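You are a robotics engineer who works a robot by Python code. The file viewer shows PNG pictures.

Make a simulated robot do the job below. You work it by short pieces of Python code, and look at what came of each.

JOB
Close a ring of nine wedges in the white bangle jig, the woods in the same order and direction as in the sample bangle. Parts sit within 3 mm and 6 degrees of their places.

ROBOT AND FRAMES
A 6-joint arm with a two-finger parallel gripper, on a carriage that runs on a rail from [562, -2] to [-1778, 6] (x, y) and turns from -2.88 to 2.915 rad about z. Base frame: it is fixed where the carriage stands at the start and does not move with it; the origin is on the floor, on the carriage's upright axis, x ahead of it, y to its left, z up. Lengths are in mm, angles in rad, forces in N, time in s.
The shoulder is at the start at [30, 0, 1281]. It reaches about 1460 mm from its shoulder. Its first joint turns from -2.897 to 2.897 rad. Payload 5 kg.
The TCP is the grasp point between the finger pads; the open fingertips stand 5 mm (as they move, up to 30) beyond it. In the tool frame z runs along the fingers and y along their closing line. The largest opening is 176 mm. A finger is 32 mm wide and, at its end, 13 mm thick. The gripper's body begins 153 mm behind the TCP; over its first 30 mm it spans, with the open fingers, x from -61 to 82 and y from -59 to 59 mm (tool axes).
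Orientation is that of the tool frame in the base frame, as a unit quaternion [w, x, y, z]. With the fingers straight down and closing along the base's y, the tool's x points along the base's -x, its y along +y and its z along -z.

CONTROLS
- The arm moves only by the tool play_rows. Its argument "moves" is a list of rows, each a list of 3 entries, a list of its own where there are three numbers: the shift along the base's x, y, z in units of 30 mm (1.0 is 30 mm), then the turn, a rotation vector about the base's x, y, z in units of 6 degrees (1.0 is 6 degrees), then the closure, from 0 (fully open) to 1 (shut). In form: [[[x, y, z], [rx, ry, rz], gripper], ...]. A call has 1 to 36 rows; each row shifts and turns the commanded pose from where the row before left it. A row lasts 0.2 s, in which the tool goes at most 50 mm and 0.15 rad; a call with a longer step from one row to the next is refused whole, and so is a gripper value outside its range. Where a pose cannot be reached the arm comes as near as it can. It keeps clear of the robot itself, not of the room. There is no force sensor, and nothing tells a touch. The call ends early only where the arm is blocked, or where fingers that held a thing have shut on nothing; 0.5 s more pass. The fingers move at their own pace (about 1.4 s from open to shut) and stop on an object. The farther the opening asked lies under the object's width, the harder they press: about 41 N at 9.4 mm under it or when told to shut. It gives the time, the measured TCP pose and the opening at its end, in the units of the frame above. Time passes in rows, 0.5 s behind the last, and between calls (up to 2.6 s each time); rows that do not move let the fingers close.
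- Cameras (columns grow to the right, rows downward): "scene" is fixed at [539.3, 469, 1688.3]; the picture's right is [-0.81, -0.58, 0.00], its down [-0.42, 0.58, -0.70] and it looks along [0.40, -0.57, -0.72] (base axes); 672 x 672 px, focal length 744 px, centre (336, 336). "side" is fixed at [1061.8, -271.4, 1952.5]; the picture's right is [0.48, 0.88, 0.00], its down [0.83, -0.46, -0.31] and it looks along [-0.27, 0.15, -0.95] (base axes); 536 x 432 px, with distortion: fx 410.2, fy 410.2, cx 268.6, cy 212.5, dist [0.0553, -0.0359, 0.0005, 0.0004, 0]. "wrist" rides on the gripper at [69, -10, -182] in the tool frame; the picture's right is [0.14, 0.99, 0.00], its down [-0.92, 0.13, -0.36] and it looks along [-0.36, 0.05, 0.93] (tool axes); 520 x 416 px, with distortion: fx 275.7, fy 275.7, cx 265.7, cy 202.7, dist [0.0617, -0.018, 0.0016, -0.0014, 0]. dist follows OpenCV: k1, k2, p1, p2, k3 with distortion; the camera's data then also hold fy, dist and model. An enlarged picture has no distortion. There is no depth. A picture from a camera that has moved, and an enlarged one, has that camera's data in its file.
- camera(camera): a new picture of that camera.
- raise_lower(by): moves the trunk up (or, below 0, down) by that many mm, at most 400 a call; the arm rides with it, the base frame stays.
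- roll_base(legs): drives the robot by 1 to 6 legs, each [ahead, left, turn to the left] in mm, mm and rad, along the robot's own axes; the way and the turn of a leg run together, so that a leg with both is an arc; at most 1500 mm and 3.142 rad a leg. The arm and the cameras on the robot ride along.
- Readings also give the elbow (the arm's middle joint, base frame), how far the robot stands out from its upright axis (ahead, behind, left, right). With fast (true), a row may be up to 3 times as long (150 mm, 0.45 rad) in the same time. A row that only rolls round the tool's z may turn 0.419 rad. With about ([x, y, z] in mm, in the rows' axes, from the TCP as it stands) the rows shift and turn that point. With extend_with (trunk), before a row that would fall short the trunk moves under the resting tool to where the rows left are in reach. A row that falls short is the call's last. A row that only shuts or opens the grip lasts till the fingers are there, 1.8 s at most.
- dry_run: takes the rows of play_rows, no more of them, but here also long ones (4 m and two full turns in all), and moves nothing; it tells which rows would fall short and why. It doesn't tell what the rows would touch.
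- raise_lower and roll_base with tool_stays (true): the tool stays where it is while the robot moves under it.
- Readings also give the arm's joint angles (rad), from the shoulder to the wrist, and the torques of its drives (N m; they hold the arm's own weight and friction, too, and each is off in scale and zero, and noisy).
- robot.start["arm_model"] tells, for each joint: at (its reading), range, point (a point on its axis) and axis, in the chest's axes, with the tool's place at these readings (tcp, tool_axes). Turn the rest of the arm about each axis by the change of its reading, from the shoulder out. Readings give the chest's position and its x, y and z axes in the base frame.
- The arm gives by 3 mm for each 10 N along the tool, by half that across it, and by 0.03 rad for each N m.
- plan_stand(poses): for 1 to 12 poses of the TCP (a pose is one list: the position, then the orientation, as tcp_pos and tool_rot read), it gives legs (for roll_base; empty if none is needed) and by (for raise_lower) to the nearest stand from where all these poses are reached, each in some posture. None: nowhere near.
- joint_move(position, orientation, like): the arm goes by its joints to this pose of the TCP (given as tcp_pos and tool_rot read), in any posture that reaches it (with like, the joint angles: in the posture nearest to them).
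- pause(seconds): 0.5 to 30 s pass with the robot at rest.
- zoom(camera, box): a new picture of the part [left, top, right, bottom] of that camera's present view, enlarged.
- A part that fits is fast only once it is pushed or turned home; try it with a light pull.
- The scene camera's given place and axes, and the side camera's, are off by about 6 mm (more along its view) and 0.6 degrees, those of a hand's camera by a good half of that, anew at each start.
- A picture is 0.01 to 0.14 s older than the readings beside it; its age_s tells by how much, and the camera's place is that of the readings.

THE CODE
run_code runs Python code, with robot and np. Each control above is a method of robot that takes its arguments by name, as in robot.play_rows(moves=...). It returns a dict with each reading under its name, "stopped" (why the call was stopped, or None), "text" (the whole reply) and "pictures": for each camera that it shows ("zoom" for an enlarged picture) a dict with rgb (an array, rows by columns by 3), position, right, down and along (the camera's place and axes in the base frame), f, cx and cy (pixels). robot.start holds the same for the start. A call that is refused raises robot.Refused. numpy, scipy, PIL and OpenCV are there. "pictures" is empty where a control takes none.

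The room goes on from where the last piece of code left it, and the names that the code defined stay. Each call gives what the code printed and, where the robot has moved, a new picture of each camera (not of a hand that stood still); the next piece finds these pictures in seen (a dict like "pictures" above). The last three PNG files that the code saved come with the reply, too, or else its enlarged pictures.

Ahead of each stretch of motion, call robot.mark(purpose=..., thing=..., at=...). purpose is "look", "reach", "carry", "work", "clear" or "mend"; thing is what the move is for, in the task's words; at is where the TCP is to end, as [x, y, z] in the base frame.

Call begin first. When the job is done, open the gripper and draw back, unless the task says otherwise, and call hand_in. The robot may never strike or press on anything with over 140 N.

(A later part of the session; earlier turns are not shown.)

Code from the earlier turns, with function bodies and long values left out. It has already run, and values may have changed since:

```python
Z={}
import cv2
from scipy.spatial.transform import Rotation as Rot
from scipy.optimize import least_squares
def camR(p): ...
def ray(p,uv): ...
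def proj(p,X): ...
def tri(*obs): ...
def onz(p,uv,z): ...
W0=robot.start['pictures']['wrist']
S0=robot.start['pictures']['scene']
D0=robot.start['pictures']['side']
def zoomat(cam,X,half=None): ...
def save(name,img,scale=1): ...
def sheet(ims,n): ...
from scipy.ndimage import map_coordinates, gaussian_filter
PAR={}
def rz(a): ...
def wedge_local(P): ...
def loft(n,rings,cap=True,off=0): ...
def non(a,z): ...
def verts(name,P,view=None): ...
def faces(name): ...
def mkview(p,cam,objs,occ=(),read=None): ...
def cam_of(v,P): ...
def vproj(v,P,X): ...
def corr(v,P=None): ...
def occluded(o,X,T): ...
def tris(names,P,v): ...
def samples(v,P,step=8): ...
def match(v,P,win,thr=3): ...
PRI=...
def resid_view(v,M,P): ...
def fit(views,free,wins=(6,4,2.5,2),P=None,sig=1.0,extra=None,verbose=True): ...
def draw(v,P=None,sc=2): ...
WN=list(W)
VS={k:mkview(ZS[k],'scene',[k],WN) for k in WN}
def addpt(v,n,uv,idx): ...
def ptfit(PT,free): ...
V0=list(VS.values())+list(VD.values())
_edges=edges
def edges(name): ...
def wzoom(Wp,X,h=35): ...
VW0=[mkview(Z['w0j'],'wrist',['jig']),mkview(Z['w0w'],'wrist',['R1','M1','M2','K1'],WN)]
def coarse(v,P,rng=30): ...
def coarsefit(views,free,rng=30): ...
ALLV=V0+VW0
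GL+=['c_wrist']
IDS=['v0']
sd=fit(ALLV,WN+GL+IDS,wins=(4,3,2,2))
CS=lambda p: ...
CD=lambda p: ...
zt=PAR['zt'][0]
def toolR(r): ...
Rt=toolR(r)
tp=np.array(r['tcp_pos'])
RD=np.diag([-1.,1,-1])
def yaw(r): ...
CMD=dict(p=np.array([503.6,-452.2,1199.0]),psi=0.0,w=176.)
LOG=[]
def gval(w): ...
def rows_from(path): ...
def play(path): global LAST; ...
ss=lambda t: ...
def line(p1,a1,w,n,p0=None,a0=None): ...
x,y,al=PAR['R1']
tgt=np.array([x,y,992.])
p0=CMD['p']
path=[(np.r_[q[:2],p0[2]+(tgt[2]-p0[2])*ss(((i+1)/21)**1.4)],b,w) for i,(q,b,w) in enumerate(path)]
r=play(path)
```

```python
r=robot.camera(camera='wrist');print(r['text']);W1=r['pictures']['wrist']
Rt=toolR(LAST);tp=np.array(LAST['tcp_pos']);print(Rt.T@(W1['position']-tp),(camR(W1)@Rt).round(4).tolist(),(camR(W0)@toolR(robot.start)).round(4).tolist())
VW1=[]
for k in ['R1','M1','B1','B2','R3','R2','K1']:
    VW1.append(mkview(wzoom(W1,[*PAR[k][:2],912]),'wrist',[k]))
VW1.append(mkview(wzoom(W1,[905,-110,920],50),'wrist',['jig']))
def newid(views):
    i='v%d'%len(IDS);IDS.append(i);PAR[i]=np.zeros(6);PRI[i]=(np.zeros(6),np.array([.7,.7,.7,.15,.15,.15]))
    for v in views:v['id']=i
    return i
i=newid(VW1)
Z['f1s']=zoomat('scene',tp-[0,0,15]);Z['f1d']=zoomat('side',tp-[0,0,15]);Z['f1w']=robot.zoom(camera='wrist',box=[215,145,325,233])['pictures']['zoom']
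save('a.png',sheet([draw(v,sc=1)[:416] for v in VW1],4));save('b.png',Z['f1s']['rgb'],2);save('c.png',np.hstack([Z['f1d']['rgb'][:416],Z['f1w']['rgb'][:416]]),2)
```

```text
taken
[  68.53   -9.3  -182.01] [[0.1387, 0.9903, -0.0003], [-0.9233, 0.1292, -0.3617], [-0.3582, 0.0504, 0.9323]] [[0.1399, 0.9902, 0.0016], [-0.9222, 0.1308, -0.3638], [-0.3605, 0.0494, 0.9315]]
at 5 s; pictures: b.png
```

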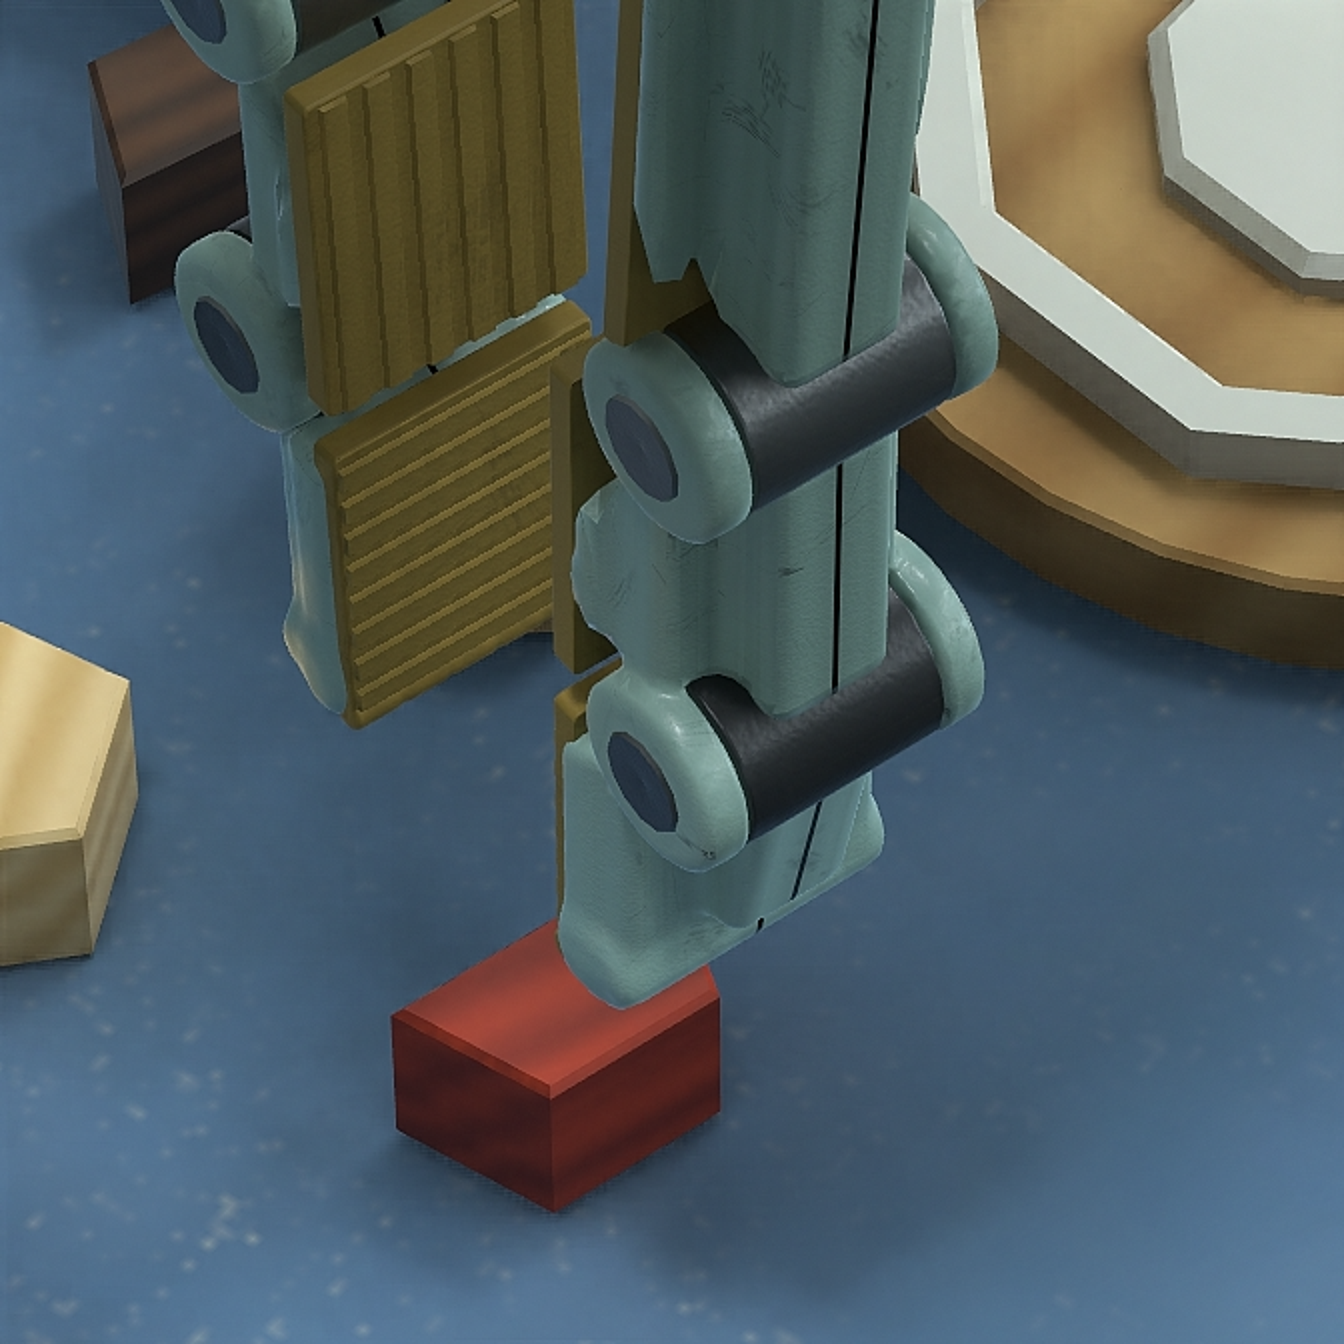

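View /workdir/runs/start0/a.png

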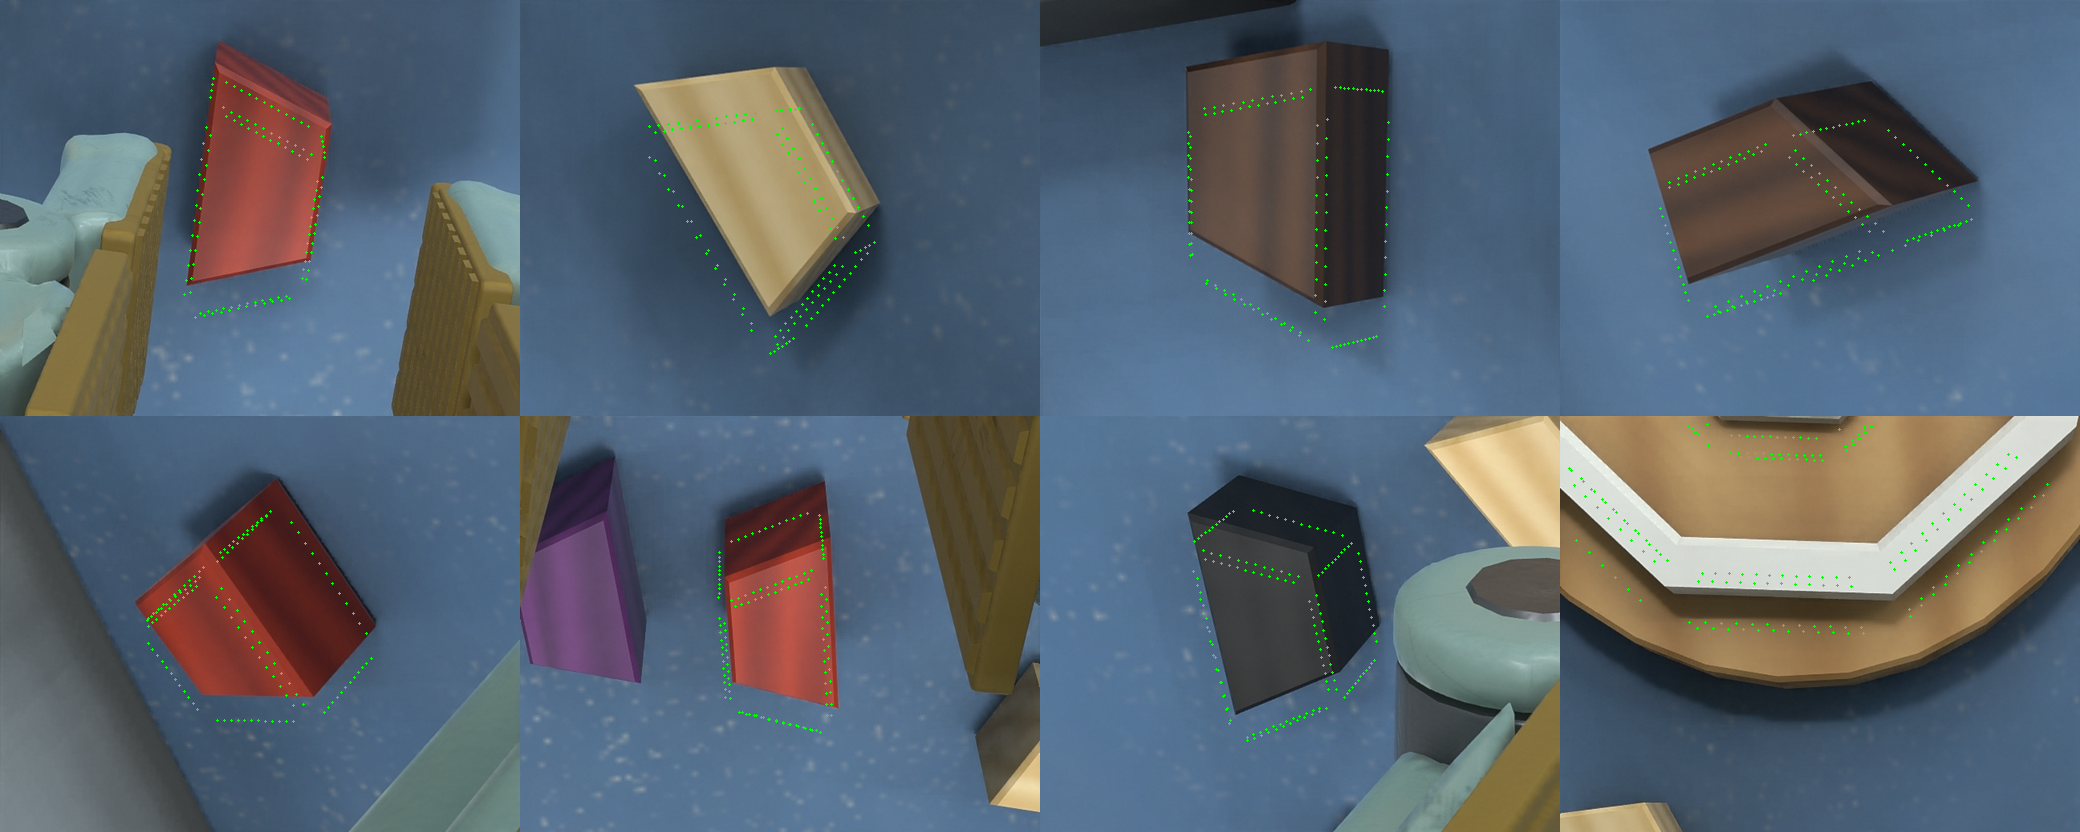

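View /workdir/runs/start0/c.png

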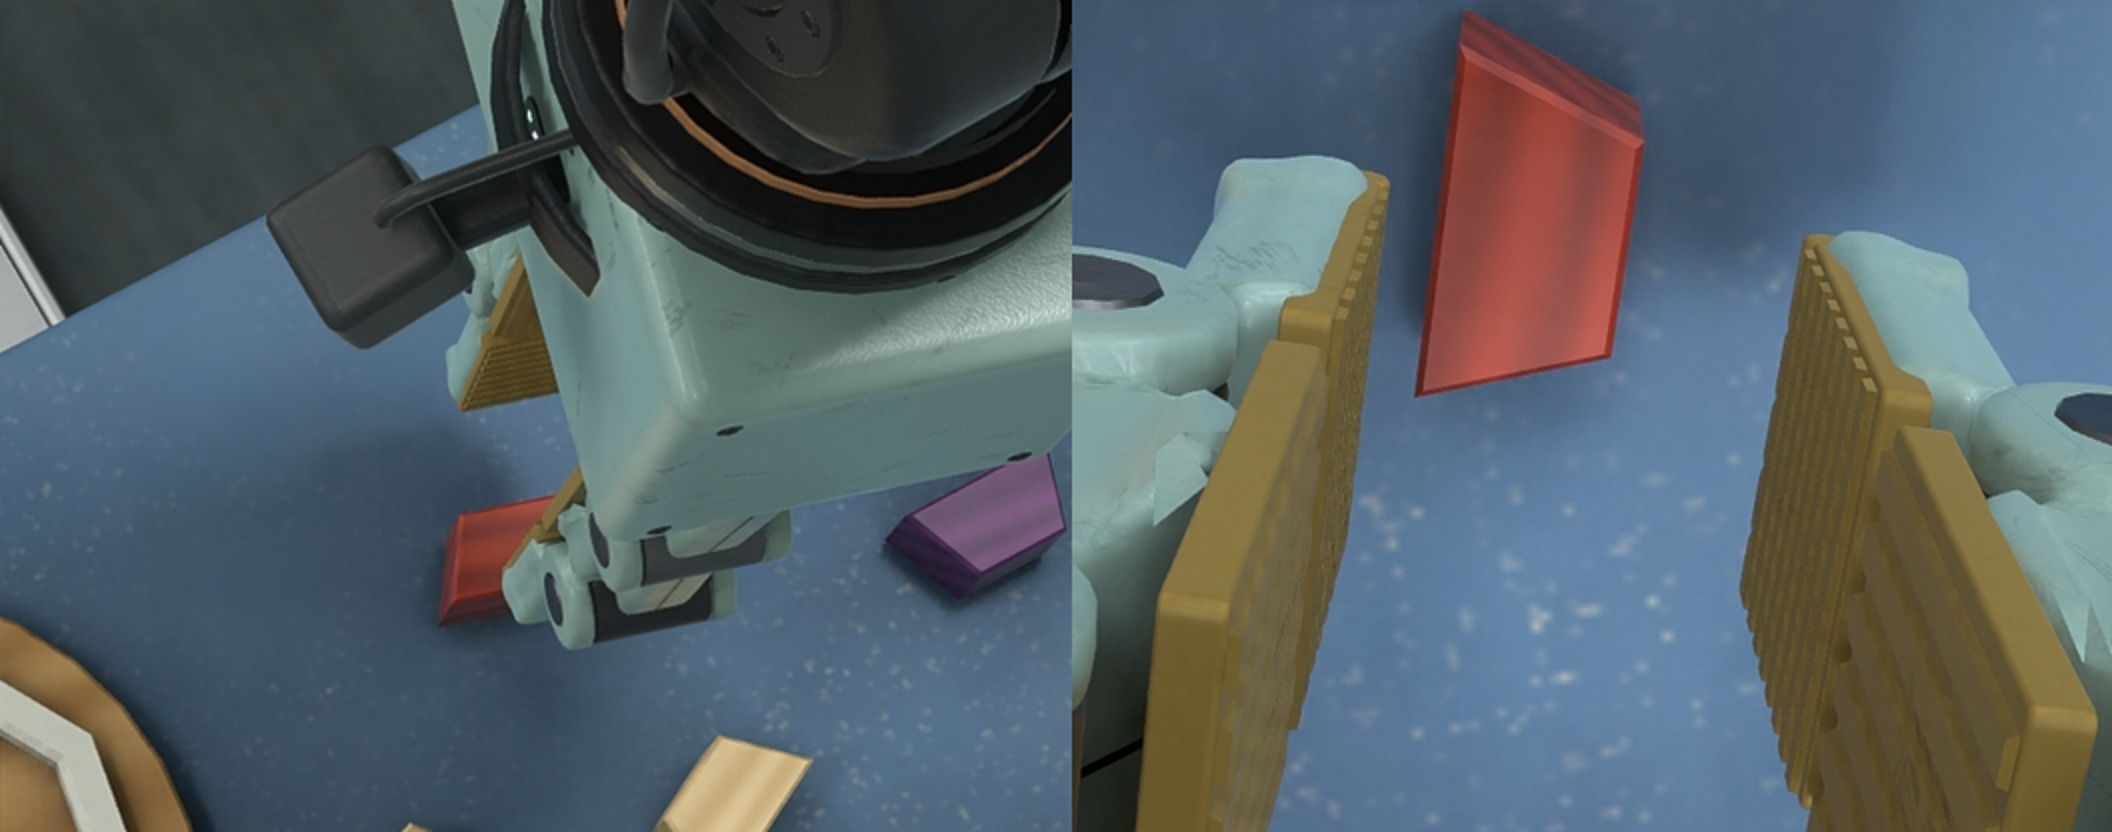

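```python
coarsefit(VW1[:6],['c_wrist'],50)
PAR['v1']=PAR['c_wrist']-np.array([-0.2,-0.49,-1.06,0.18,-0.19,-0.04]);PAR['c_wrist']=PAR['c_wrist']-PAR['v1']
sv=PRI.pop('v1');fit(VW1,['v1'],wins=(6,4,3));PRI['v1']=sv;print(PAR['v1'])
ALLV=V0+VW0+VW1
sd=fit(ALLV,WN+GL+IDS,wins=(4,3,2,2))
for k in GL+IDS+['R1']: print(k,PAR[k],sd.get(k))
def CW(p,i): v=mkview(p,'wrist',[]);v['id']=i;return corr(v)
cw=CW(Z['f1w'],'v1');cs=CS(Z['f1s']);cd=CD(Z['f1d'])
wq=lambda x,y:((x-1072)/2,y/2);hq=lambda x,y:(x/2,y/2)
Rc=rz(CMD['psi'])@RD
def show(n,res): print(n,res[0],np.round(res[1],2),'tool(cmd)',Rc.T@(res[0]-CMD['p']),'tool(read)',Rt.T@(res[0]-tp))
show('+y tip +x',tri((cw,wq(1803,240)),(cd,hq(464,411))))
show('+y top +x',tri((cw,wq(1882,390)),(cd,hq(492,340))))
show('-y top +x',tri((cw,wq(1334,312)),(cs,hq(590,318))))
show('-y tip -x',tri((cw,wq(1338,530)),(cs,hq(359,730))))
for n,q in(('-y tip -x',(359,730)),('-y top -x',(334,457)),('-y top +x',(592,320))):
    o,d=ray(cs,hq(*q));o=Rc.T@(o-CMD['p']);d=Rc.T@d;print(n,o+d*(-17-o[1])/d[1])
```

```text
n 932 median res 0.143 rms 0.358
[-0.83  5.52  2.09  0.01  0.01 -0.02]
n 4599 median res 0.082 rms 0.174
jig [ 905.69 -158.74   -0.33] [1.61 1.44 0.15]
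zt [903.16] [3.02]
ws [36.03 22.16 19.08 21.13  0.83  1.03] [0.11 0.07 0.06 0.07 0.01 0.03]
jz [13.18  8.    5.01  2.06  2.07] [0.08 0.05 0.07 0.05 0.07]
ja [59.12 52.2  50.5  30.28 28.07] [0.17 0.15 0.14 0.09 0.09]
c_scene [ 0.14 -2.3  13.77  0.05 -0.5   0.48] [1.44 2.04 2.37 0.02 0.1  0.1 ]
c_side [-0.97  0.45 -2.5  -0.34  0.23 -0.04] [2.03 1.96 3.3  0.06 0.07 0.14]
c_wrist [-2.51  1.45  0.32  0.18 -0.18 -0.06] [1.5  1.53 2.59 0.09 0.1  0.15]
v0 [-0.07 -0.16  0.11  0.03 -0.05 -0.01] [0.49 0.48 0.47 0.09 0.09 0.09]
v1 [-0.07  0.43 -0.2   0.02  0.01 -0.01] [0.67 0.65 0.61 0.09 0.09 0.09]
R1 [903.46   5.22 -16.72] [1.53 1.37 0.18]
+y tip +x [879.8   -2.09 967.36] [0.3 0.3] tool(cmd) [17.   18.48 24.64] tool(read) [15.18 17.05 24.51]
+y top +x [ 877.94   -1.53 1008.73] [1.05 1.05] tool(cmd) [ 17.    20.42 -16.73] tool(read) [ 15.41  18.95 -16.86]
-y top +x [ 913.99  -12.73 1006.78] [0.33 0.33] tool(cmd) [ 17.33 -17.32 -14.78] tool(read) [ 15.78 -18.79 -14.88]
-y tip -x [922.04  17.38 965.43] [0.04 0.04] tool(cmd) [-13.81 -16.36  26.57] tool(read) [-15.6  -17.84  26.3 ]
-y tip -x [-13.44 -17.    27.45]
-y top -x [-14.69 -17.   -16.25]
-y top +x [ 16.96 -17.   -15.17]
at 5 s; pictures: none, as the robot has not moved
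```

```python
o1,R1c=cam_of(VW1[0],PAR)
Gb=CMD['p']+Rc@np.array([1.5,1.1,27.])
Rnom=(camR(W1)@Rt+camR(W0)@toolR(robot.start))/2;u_,_,vt_=np.linalg.svd(Rnom);Rnom=u_@vt_
HE=dict(G=R1c@(Gb-o1),R=Rot.from_rotvec(np.radians(PAR['c_wrist'][3:])).as_matrix()@Rnom)
def hand(v):
    o,R=cam_of(v,PAR);G=o+R.T@HE['G'];Rt=R.T@HE['R'];M=Rt@RD.T
    return G,np.degrees(np.arctan2(M[1,0],M[0,0])),Rt
G,ps,_=hand(VW1[0]);print(G,ps)
def grasp_pt(k,off=6.5,depth=9.5,rad=0):
    x,y,a=PAR[k];return np.array([x,y,PAR['zt'][0]+PAR['ws'][3]-depth])+rz(a)@[rad,-off,0]
wrap=lambda a:(a+180)%360-180
wrap90=lambda a:(a+90)%180-90
def descend(p1,a1,w,n,lead=0.6):
    p0=CMD['p'];a0=CMD['psi'];out=[]
    for i in range(1,n+1):
        t=i/n;s=ss(min(1,t/lead));out.append((np.r_[p0[:2]+(p1[:2]-p0[:2])*s,p0[2]+(p1[2]-p0[2])*ss(t)],a0+(a1-a0)*s,w))
    return out
fl=lambda p:[round(float(x),1) for x in p]
p1=CMD['p']+grasp_pt('R1',depth=9)-G;a1=CMD['psi']+wrap90(PAR['R1'][2]+90-ps);print(p1,a1)
robot.mark(purpose='reach',thing='red wedge',at=fl(p1))
r=play(descend(p1,a1,34,6)+[(p1,a1,14)])
```

```text
[900.91   7.74 965.  ] 73.28285715891073
[903.08   0.12 942.29] 73.25044835034744
t 7.0 stopped None cmd [903.08   0.12 942.29] 73.25 read-cmd [-0.98 -0.72  0.41] 0.08 tilt [-0.12 -0.23] grip 19.5
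at 7 s; pictures: scene, wrist, side
```

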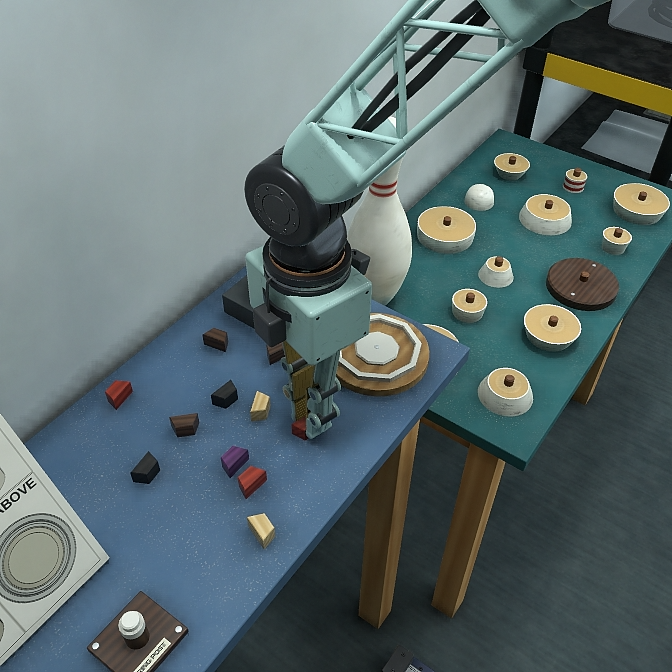

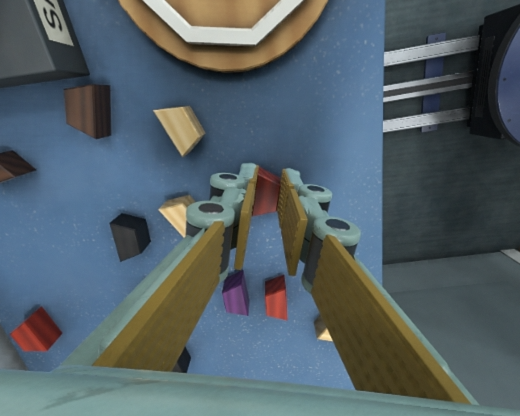

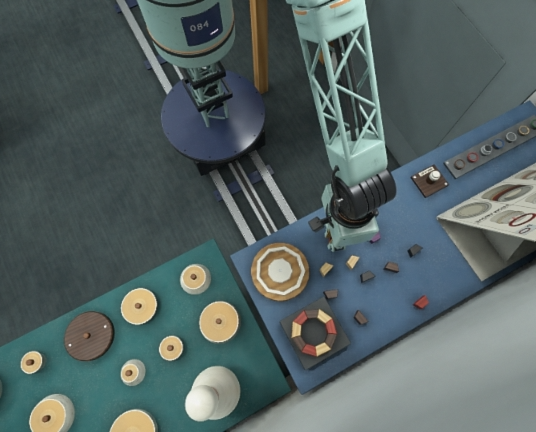

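```python
def boxT(lo,hi):
    V=np.array([[x,y,z] for z in(lo[2],hi[2]) for x,y in((lo[0],lo[1]),(hi[0],lo[1]),(hi[0],hi[1]),(lo[0],hi[1]))],float)
    return [V[[f[0],f[i],f[i+1]]] for f in loft(4,2)+[[0,1,2,3]] for i in(1,2)]
def gripT(G,Rt,w,cam):
    T=[];h=w/2-.6
    for s in(1,-1):
        T+=boxT([-17,s*h,-46],[17,s*(h+16),1])+boxT([-17,s*h,-95],[17,s*(h+6),-40])+boxT([-24,s*(h+3),-100],[24,s*(h+32),-30])+boxT([-19,s*h,-185],[19,s*(h+36),-88])
    if cam!='wrist':
        T+=boxT([-66,-64,-300],[66,64,-178])+boxT([-115,-35,-320],[105,35,-185])+boxT([-70,-70,-470],[70,70,-300])
    return np.array(T)@Rt.T+G
_tris=tris
def tris(names,P,v):
    T=_tris(names,P,v)
    if v.get('hv') is not None:
        G,_,Rt=hand(v['hv']);T=np.concatenate([T,gripT(G,Rt,v['gw'],v['cam'])])
    return T
TABLE=[k for k in WN if k!='R1'];PLACED=[]
BIAS=dict(p=G-(LOG[0][0]['p']-[0,0,27]),a=0.)
HIST=[]
def locate(nmax=6,verbose=True):
    Wp=robot.camera(camera='wrist')['pictures']['wrist'];gw=LAST['grip_width'];st=TABLE+PLACED+['jig']
    full=mkview(Wp,'wrist',st);i=newid([full]);full['hv']=full;full['gw']=gw
    m=np.ones((416,520),bool);m[362:]=False;full['mask']=m
    sv=PRI[i];PRI[i]=(sv[0],sv[1]*3)
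    fit([full],[i],wins=(4,3,2,1.5),verbose=False)
    cnt={s['n']:s for s in samples(full,PAR,4)};vs=[]
    ks=sorted([k for k in cnt if k in TABLE and len(cnt[k]['u'])>25],key=lambda k:-len(cnt[k]['u']))[:nmax]
    cf=corr(full)
    for k in ks: vs.append(mkview(wzoom(cf,verts(k,PAR).mean(0),40),'wrist',[k],st))
    if 'jig' in cnt and len(cnt['jig']['u'])>40:
        u=cnt['jig']['u'];lo=u.min(0);hi=u.max(0);nx=int(np.ceil((hi[0]-lo[0])/115));ny=int(np.ceil((hi[1]-lo[1])/95))
        for a in range(nx):
            for b in range(ny):
                c=lo+(hi-lo)*[(a+.5)/nx,(b+.5)/ny];vs.append(mkview(wzoom(cf,onz(cf,c,920),48),'wrist',['jig']+PLACED,st))
    for v in vs:
        v.update(id=i,hv=full,gw=gw,position=full['position'],R0=full['R0'])
        rows=(np.arange(v['rgb'].shape[0])-v['cy'])/v['f']*275.7+202.7;v['mask']=np.repeat((rows<352)[:,None],v['rgb'].shape[1],1)
    sd=fit(vs,[i],wins=(6,4,2.5,2),verbose=verbose);PRI[i]=sv
    G,ps,Rt=hand(full);HIST.append(dict(cmd=dict(CMD),G=G,ps=ps,views=vs,full=full,read=LAST))
    if verbose: print('G',G,round(ps,2),'G-cmd',G-CMD['p']+[0,0,27],round(wrap(ps-CMD['psi']),2),'tilt',np.degrees(Rt[:2,2]),'dcam',PAR[i])
    return full,vs
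def heldviews(full,name):
    c=verts(name,PAR).mean(0);st=TABLE+PLACED+['jig']
    a=mkview(wzoom(corr(full),c,35),'wrist',[name],st);a.update(id=full['id'],position=full['position'],R0=full['R0'])
    b=mkview(zoomat('scene',c),'scene',[name],st);d=mkview(zoomat('side',c),'side',[name],st)
    for v in(a,b,d):v.update(hv=full,gw=full['gw'])
    return [a,b,d]
def inhand(full,name):
    G,ps,Rt=hand(full);V=verts(name,PAR);top=V[8:].mean(0)
    return Rt.T@(top-G),wrap90(PAR[name][2]+90-ps)
def pic(hv,name='a.png'):
    a,b,d=[draw(v) for v in hv];save(name,np.hstack([a[:832,150:890],b[256:1088,330:1014],d[18:850,300:772]]))
full,vs=locate()
PAR['R1h']=np.r_[PAR['R1'],PAR['zt'],0,0];hv=heldviews(full,'R1h')
print(fit(hv,['R1h'],wins=(6,4,3,2)),PAR['R1h'],PAR['R1'],inhand(full,'R1h'))
pic(hv)
```

```text
n 628 median res 0.114 rms 0.25
G [902.34  -0.8  914.66] 73.24 G-cmd [-0.74 -0.92 -0.63] -0.01 tilt [-0.05 -0.27] dcam [0.59 0.05 0.03 0.16 0.14 0.05]
n 127 median res 0.11 rms 0.166
{'R1h': array([0.08, 0.06, 0.16, 0.05, 0.14, 0.27])} [903.76   5.08 -16.68 903.46  -0.1   -0.05] [903.46   5.22 -16.72] (array([-6.04,  0.35, -9.95]), np.float64(0.07644355592495344))
at 7 s; pictures: a.png
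```

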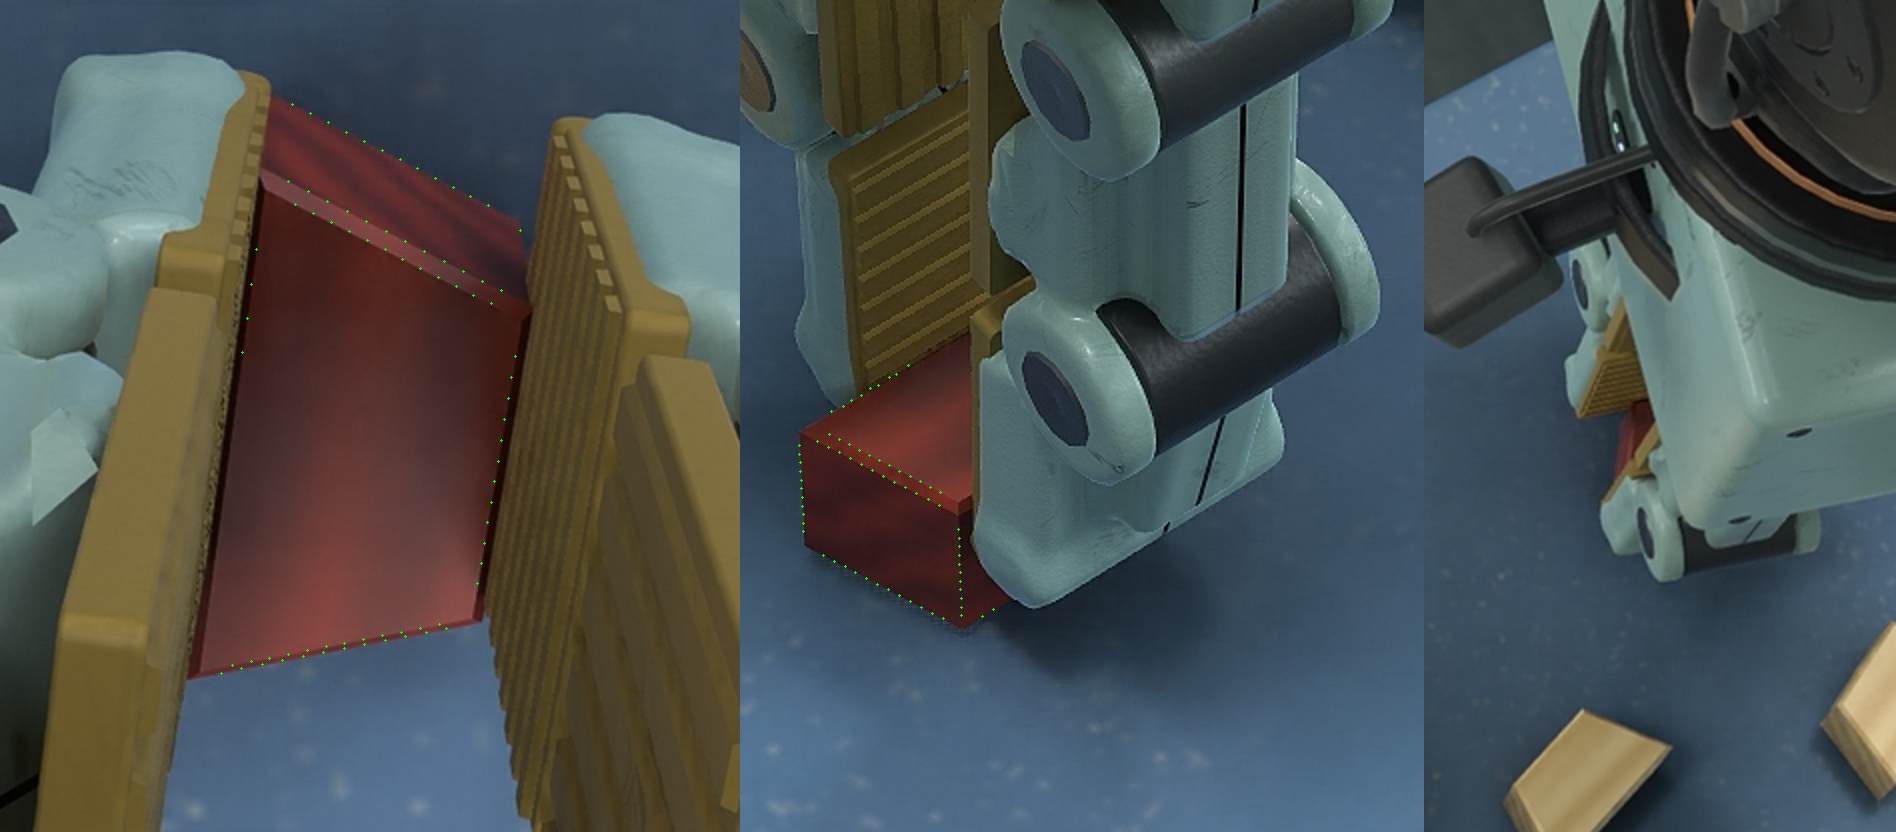

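```python
HE['G']=HE['G']+HE['R']@np.array([0,0.35,0])
def slot(th,r=40.6,tang=0,up=0):
    x,y,a=PAR['jig'];return np.array([x,y,PAR['zt'][0]+PAR['jz'][0]+up])+rz(a+th)@[r,tang,0],a+th
def arch(p1,a1,zc,w,w1=None,clear0=25,clear1=25,vmax=32,amax=7.6):
    """up, over and down in one flowing path"""
    p0=CMD['p'];a0=CMD['psi'];p1=np.array(p1,float)
    nu=max(3,1.5*(zc-p0[2])/20);nd=max(3,1.5*(zc-p1[2])/16);nh=max(4,1.5*np.linalg.norm((p1-p0)[:2])/vmax,1.5*abs(a1-a0)/amax)
    inv=lambda y:0.5-np.sin(np.arcsin(1-2*np.clip(y,0,1))/3)
    t0=nu*inv(clear0/max(zc-p0[2],1e-6));t1=t0+nh;T=t1+nd*inv(clear1/max(zc-p1[2],1e-6));n=int(np.ceil(T));out=[]
    S=lambda x:ss(np.clip(x,0,1))
    for i in range(1,n+1):
        t=T*i/n;s=S((t-t0)/nh);z=p0[2]+(zc-p0[2])*S(t/nu)-(zc-p1[2])*S((t-(T-nd))/nd)
        out.append((np.r_[p0[:2]+(p1-p0)[:2]*s,z],a0+(a1-a0)*s,w if (w1 is None or t<=t0+1) else w1))
    return out
def near(a,ref): return ref+wrap90(a-ref)
def cmd_for(G,bias): return np.array(G)+[0,0,27]-bias
def place_G(th,off,depth,**kw):
    c,a=slot(th,**kw);return c+[0,0,PAR['ws'][3]-depth]+rz(a)@[0,-off,0],a
def guess_held(full,name,alpha,off,depth):
    G,ps,Rt=hand(full);a=near(ps-90,alpha);c=G+rz(a)@[0,off,0];PAR[name]=np.array([c[0],c[1],a,c[2]+depth-PAR['ws'][3],0,0])
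    PRI[name]=(PAR[name].copy(),np.array([2,2,1,1.5,.7,.7]))
def err(name,th):
    c,a=slot(th);p=PAR[name];d=rz(a).T@(np.array([p[0],p[1],p[3] if len(p)>3 else c[2]])-c)
    print(name,'vs slot: radial %.2f tang(ccw) %.2f up %.2f yaw %.2f'%(*d,wrap(p[2]-a)),'tilt',p[4:]);return d,wrap(p[2]-a)
def measure_held(name,th,off,depth):
    full,vs=locate();guess_held(full,name,th,off,depth);hv=heldviews(full,name)
    coarsefit(hv[:1],[name],14)
    sd=fit(hv,[name],wins=(6,4,3,2));print('sd',sd[name],'inhand',inhand(full,name));err(name,th);pic(hv);return full,vs,hv
Gt,a=place_G(0,6.04,9.95,up=13);p1=cmd_for(Gt,np.array([-1,-1,-.5]));a1=near(a+90,90)
robot.mark(purpose='carry',thing='red wedge',at=fl(p1-[0,0,13]))
r=play(arch(p1,a1,CMD['p'][2]+52,14,clear0=15,clear1=8))
full,vs,hv=measure_held('R1h',0,6.04,9.95)
```

```text
t 9.6 stopped None cmd [ 947.25 -164.01  968.02] 89.67 read-cmd [-0.25  0.21  0.18] 0.0 tilt [-0.08  0.08] grip 19.5
n 585 median res 0.089 rms 0.15
G [ 945.5  -164.17  940.94] 89.63 G-cmd [-1.75 -0.15 -0.08] -0.04 tilt [-0.01 -0.06] dcam [-0.33 -0.6  -0.24  0.   -0.01  0.04]
n 125 median res 0.15 rms 0.226
sd [0.09 0.06 0.17 0.06 0.18 0.27] inhand (array([-6.03,  0.04, -9.9 ]), np.float64(-0.06602217684839218))
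R1h vs slot: radial -0.76 tang(ccw) 0.92 up 13.37 yaw -0.11 tilt [ 0.21 -0.09]
at 10 s; pictures: scene, wrist, side, a.png
```

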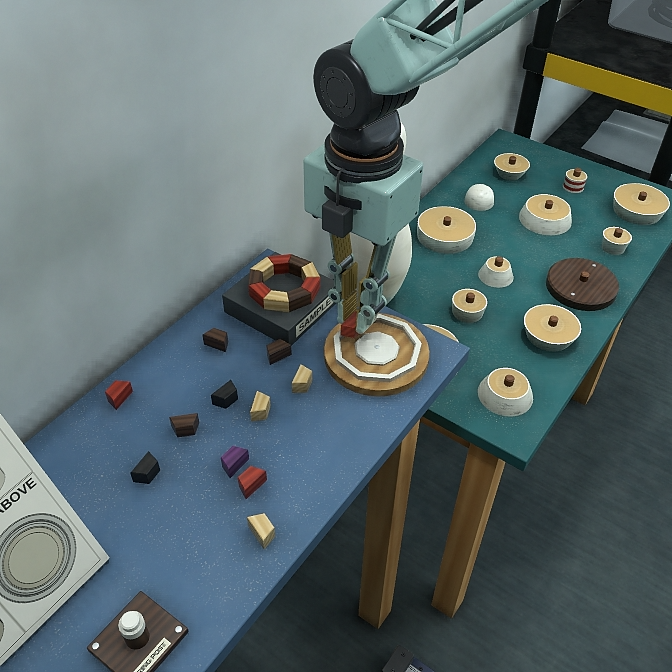

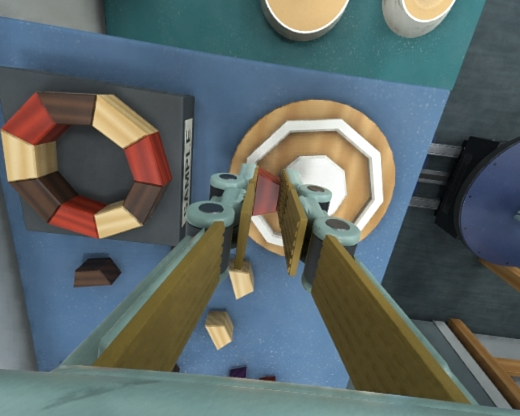

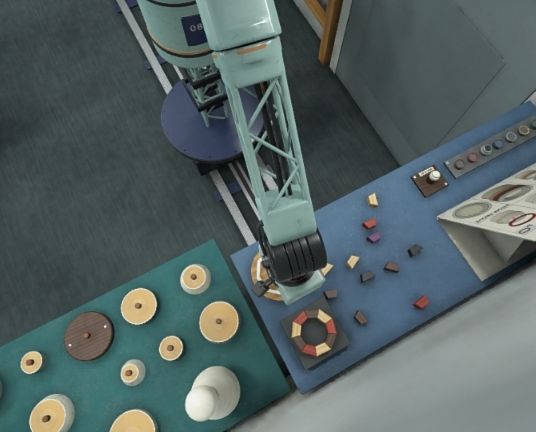

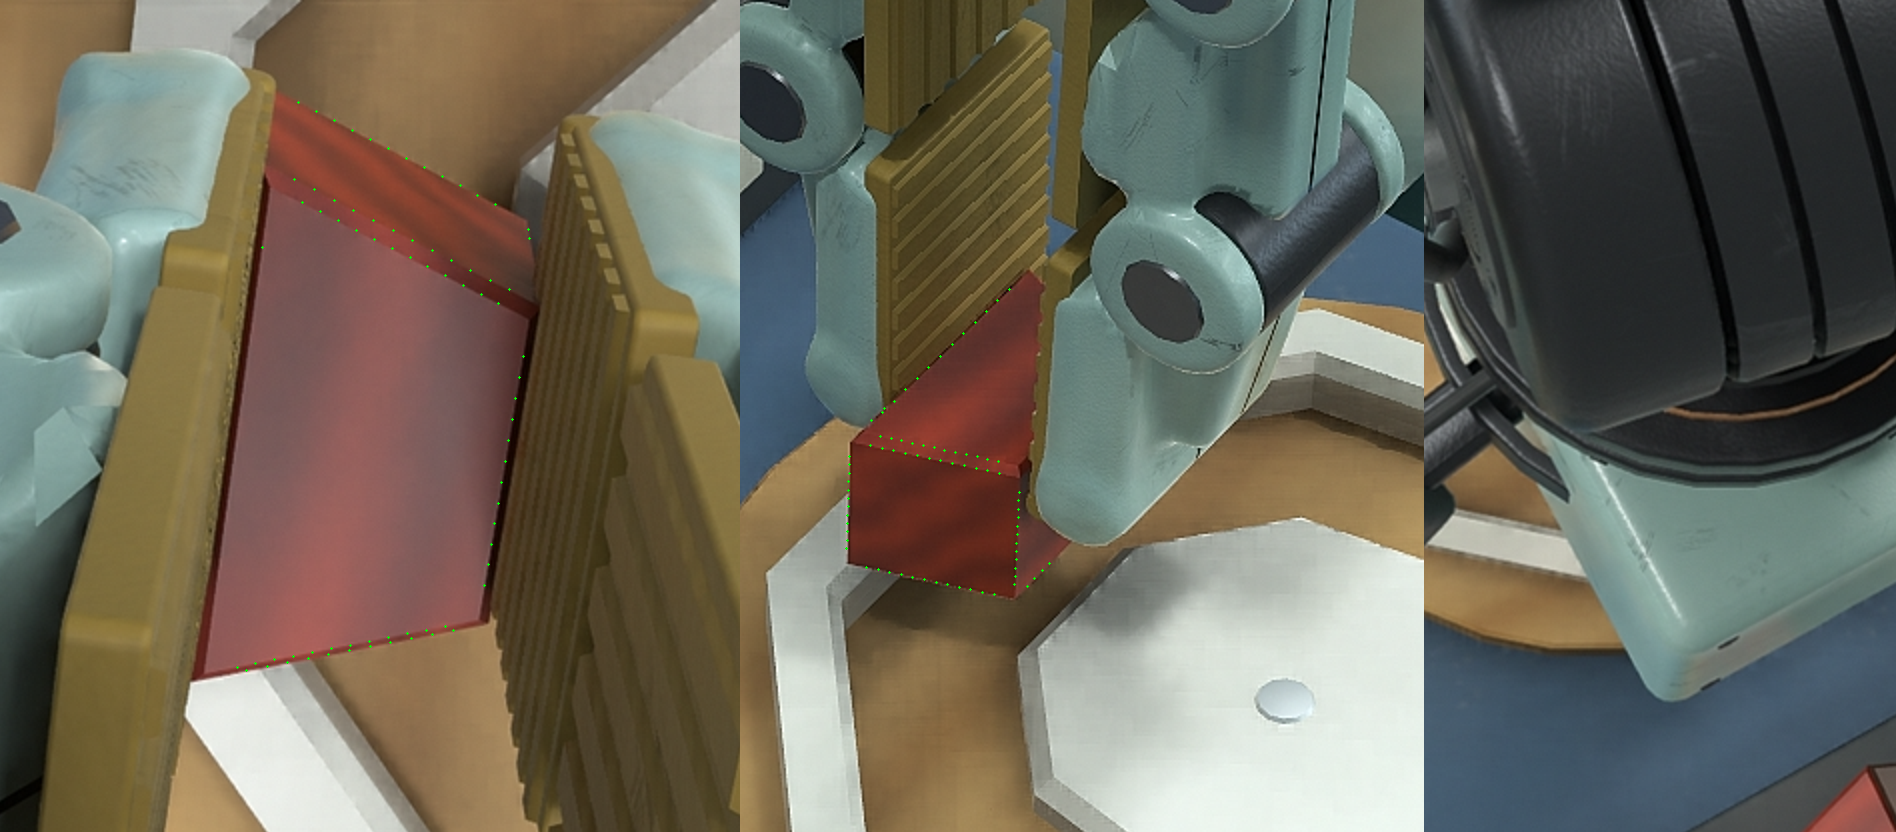

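```python
def lower(name,th,thing,up=0.3,rad=0,tang=0,n=5,extra=np.zeros(3)):
    c,a=slot(th,40.6+rad,tang,up);p=PAR[name];p1=CMD['p']+c-np.array([p[0],p[1],p[3]])+extra;a1=CMD['psi']+wrap(a-p[2])
    robot.mark(purpose='carry',thing=thing,at=fl(p1));return play(descend(p1,a1,CMD['w'],n,lead=.4))
r=lower('R1h',0,'red wedge');print(r['joint torques'],LOG[-2][1]['joint torques'])
full,vs,hv=measure_held('R1h',0,6.04,9.95)
```

```text
t 10.8 stopped None cmd [ 948.01 -164.94  954.96] 89.78 read-cmd [-1.31 -0.16  0.04] -0.1 tilt [ 0.08 -0.08] grip 19.5
[0.18, -76.33, 0.34, -14.1, -0.52, -0.37, 0.29] [1.5, -78.43, -0.73, -15.6, -0.6, -0.16, 0.16]
n 574 median res 0.078 rms 0.146
G [ 946.46 -165.81  928.52] 89.56 G-cmd [-1.55 -0.87  0.56] -0.22 tilt [ 0.04 -0.1 ] dcam [ 2.09 -0.02 -0.05 -0.05  0.01 -0.02]
n 125 median res 0.112 rms 0.168
sd [0.09 0.06 0.18 0.06 0.18 0.28] inhand (array([-6.06,  0.05, -9.85]), np.float64(-0.08316705824957182))
R1h vs slot: radial 0.22 tang(ccw) -0.71 up 0.89 yaw -0.19 tilt [ 0.16 -0.14]
at 11 s; pictures: scene, wrist, side, a.png
```

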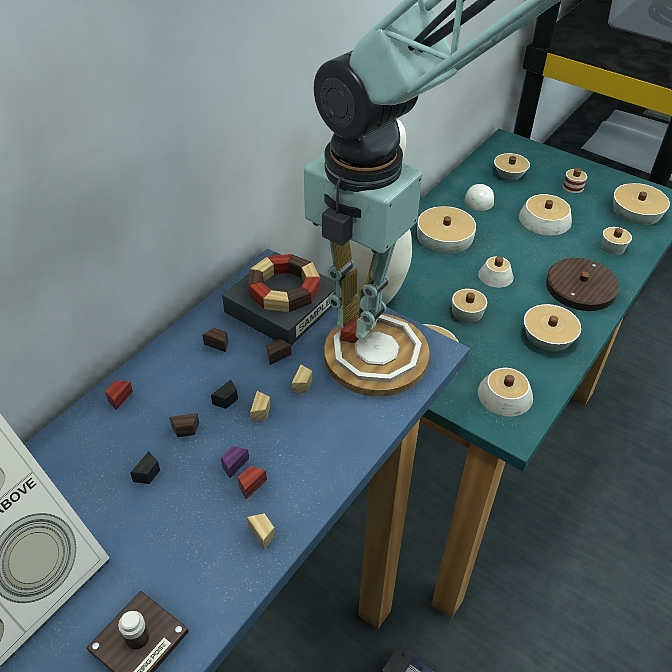

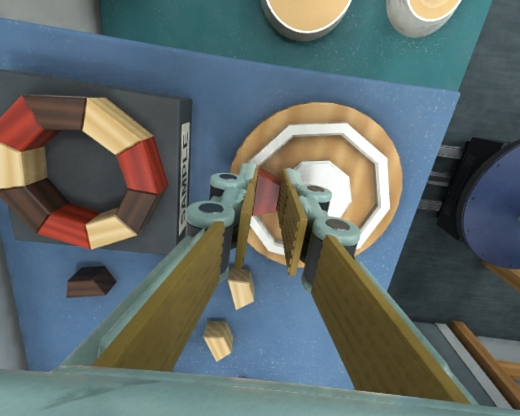

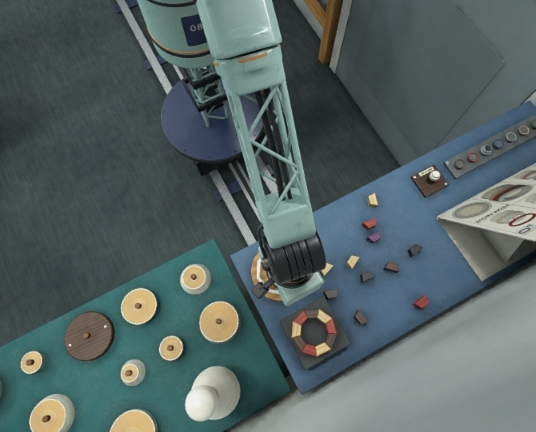

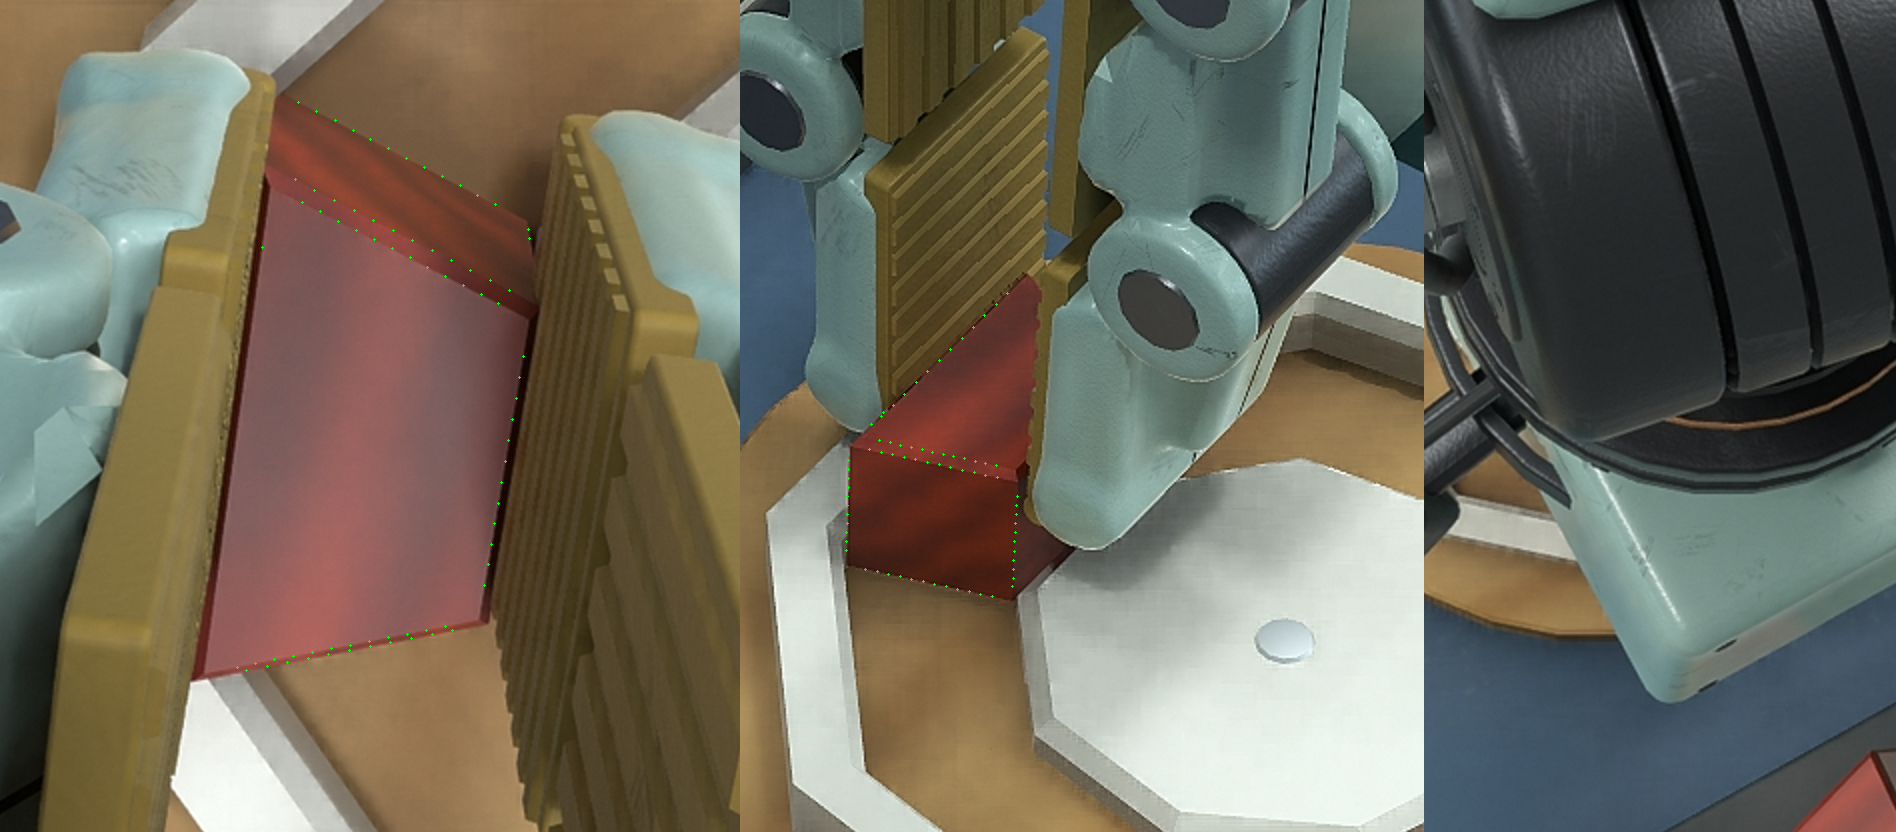

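```python
def bias_at(p,psi):
    def feat(p,psi):
        R=rz(psi)@RD;d=(np.array(p)-[930,-100,950])/100;A=np.zeros((3,14));A[:,:3]=np.eye(3)*3;A[:,3:5]=R[:,:2]*2
        for i in range(3):A[i,5+3*i:8+3*i]=d*.4
        return A
    A=np.vstack([feat(h['cmd']['p'],h['cmd']['psi']) for h in HIST]);b=np.concatenate([h['G']-h['cmd']['p']+[0,0,27] for h in HIST])
    x=np.linalg.solve(A.T@A/.16+np.eye(14),A.T@b/.16);return feat(p,psi)@x
def release_and_reach(k,psi_ref,thing_old,thing,wopen=28,w=32,off=6.5,depth=9.5,rad=0,dz=0,shift=np.zeros(3)):
    p=CMD['p']+[0,0,dz]+shift
    Gt=grasp_pt(k,off,depth,rad);a1=near(PAR[k][2]+90,psi_ref);p1=cmd_for(Gt,bias_at(Gt+[0,0,27],a1))
    robot.mark(purpose='clear',thing=thing_old,at=fl(p))
    play(([(p,CMD['psi'],CMD['w'])] if np.abs(p-CMD['p']).max()>0 else [])+[(p,CMD['psi'],wopen)])
    assert LAST['grip_width']>wopen-3
    robot.mark(purpose='reach',thing=thing,at=fl(p1))
    return play(arch(p1,a1,1000,wopen,w,clear0=20,clear1=max(958+12-p1[2],5)))
def check_ring(new=None,th=None,name='b.png'):
    if new:
        c,a=slot(th);h=PAR.get(new[:-1]+'h');PAR[new]=h[:3].copy() if h is not None else np.array([c[0],c[1],a]);PLACED.append(new);SL[new]=th
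    vs=[mkview(zoomat('scene',[*PAR['jig'][:2],922]),'scene',PLACED+['jig']),mkview(zoomat('side',[*PAR['jig'][:2],922]),'side',PLACED+['jig'])]
    for v in vs: v.update(hv=HIST[-1]['full'],gw=LAST['grip_width'])
    Q={k:v.copy() for k,v in PAR.items()}
    for k in PLACED: Q[k]=np.r_[Q[k],PAR['zt'][0]+PAR['jz'][0],0,0]
    fit(vs,PLACED+['jig'],P=Q,wins=(4,3,2));print('jig moved',Q['jig']-PAR['jig'])
    fit(vs,PLACED,wins=(4,3,2),verbose=False)
    for k in PLACED:
        c,a=slot(SL[k]);d=rz(a).T@(np.r_[PAR[k][:2],Q[k][3]]-c);print(k,SL[k],'rad,tang,up',d,'yaw %.2f'%wrap(PAR[k][2]-a),'tilt',Q[k][4:])
    save(name,np.hstack([cv2.resize(vs[0]['rgb'],(868,868),interpolation=cv2.INTER_CUBIC),cv2.resize(vs[1]['rgb'],(1072,868),interpolation=cv2.INTER_CUBIC)[:,100:972]]));return vs
SL={}
def check_grasp(k,off=6.5,depth=9.5,rad=0):
    full,vs=locate();G,ps,Rt=hand(full);d=grasp_pt(k,off,depth,rad)-G;da=wrap90(PAR[k][2]+90-ps)
    print('to go (radial,tang,up)',rz(PAR[k][2]).T@d,'yaw %.2f'%da);return d,da
r=release_and_reach('B3',46,'red wedge','brown wedge',dz=-.6)
PAR['R1j']=PAR['R1h'][:3].copy()
d,da=check_grasp('B3');check_ring('R1j',0);
```

```text
t 11.6 stopped None cmd [ 948.01 -164.94  954.36] 89.78 read-cmd [-1.21 -0.66 -1.16] -0.1 tilt [ 0.08 -0.08] grip 28.0
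t 15.5 stopped None cmd [1027.96   91.85  942.4 ] 46.31 read-cmd [-1.66  1.25  0.7 ] 0.1 tilt [ 0.3  -0.12] grip 32.0
n 727 median res 0.108 rms 0.177
G [1027.25   92.22  915.35] 46.33 G-cmd [-0.71  0.36 -0.06] 0.02 tilt [ 0.27 -0.12] dcam [-0.59 -0.08  1.73  0.04 -0.01  0.16]
to go (radial,tang,up) [ 1.14 -0.84 -0.56] yaw -0.02
n 1086 median res 0.099 rms 0.178
jig moved [ 0.02 -0.    0.01]
R1j 0 rad,tang,up [ 0.66 -1.4   0.79] yaw -0.25 tilt [-0.02  0.09]
at 15 s; pictures: scene, wrist, side, b.png
```

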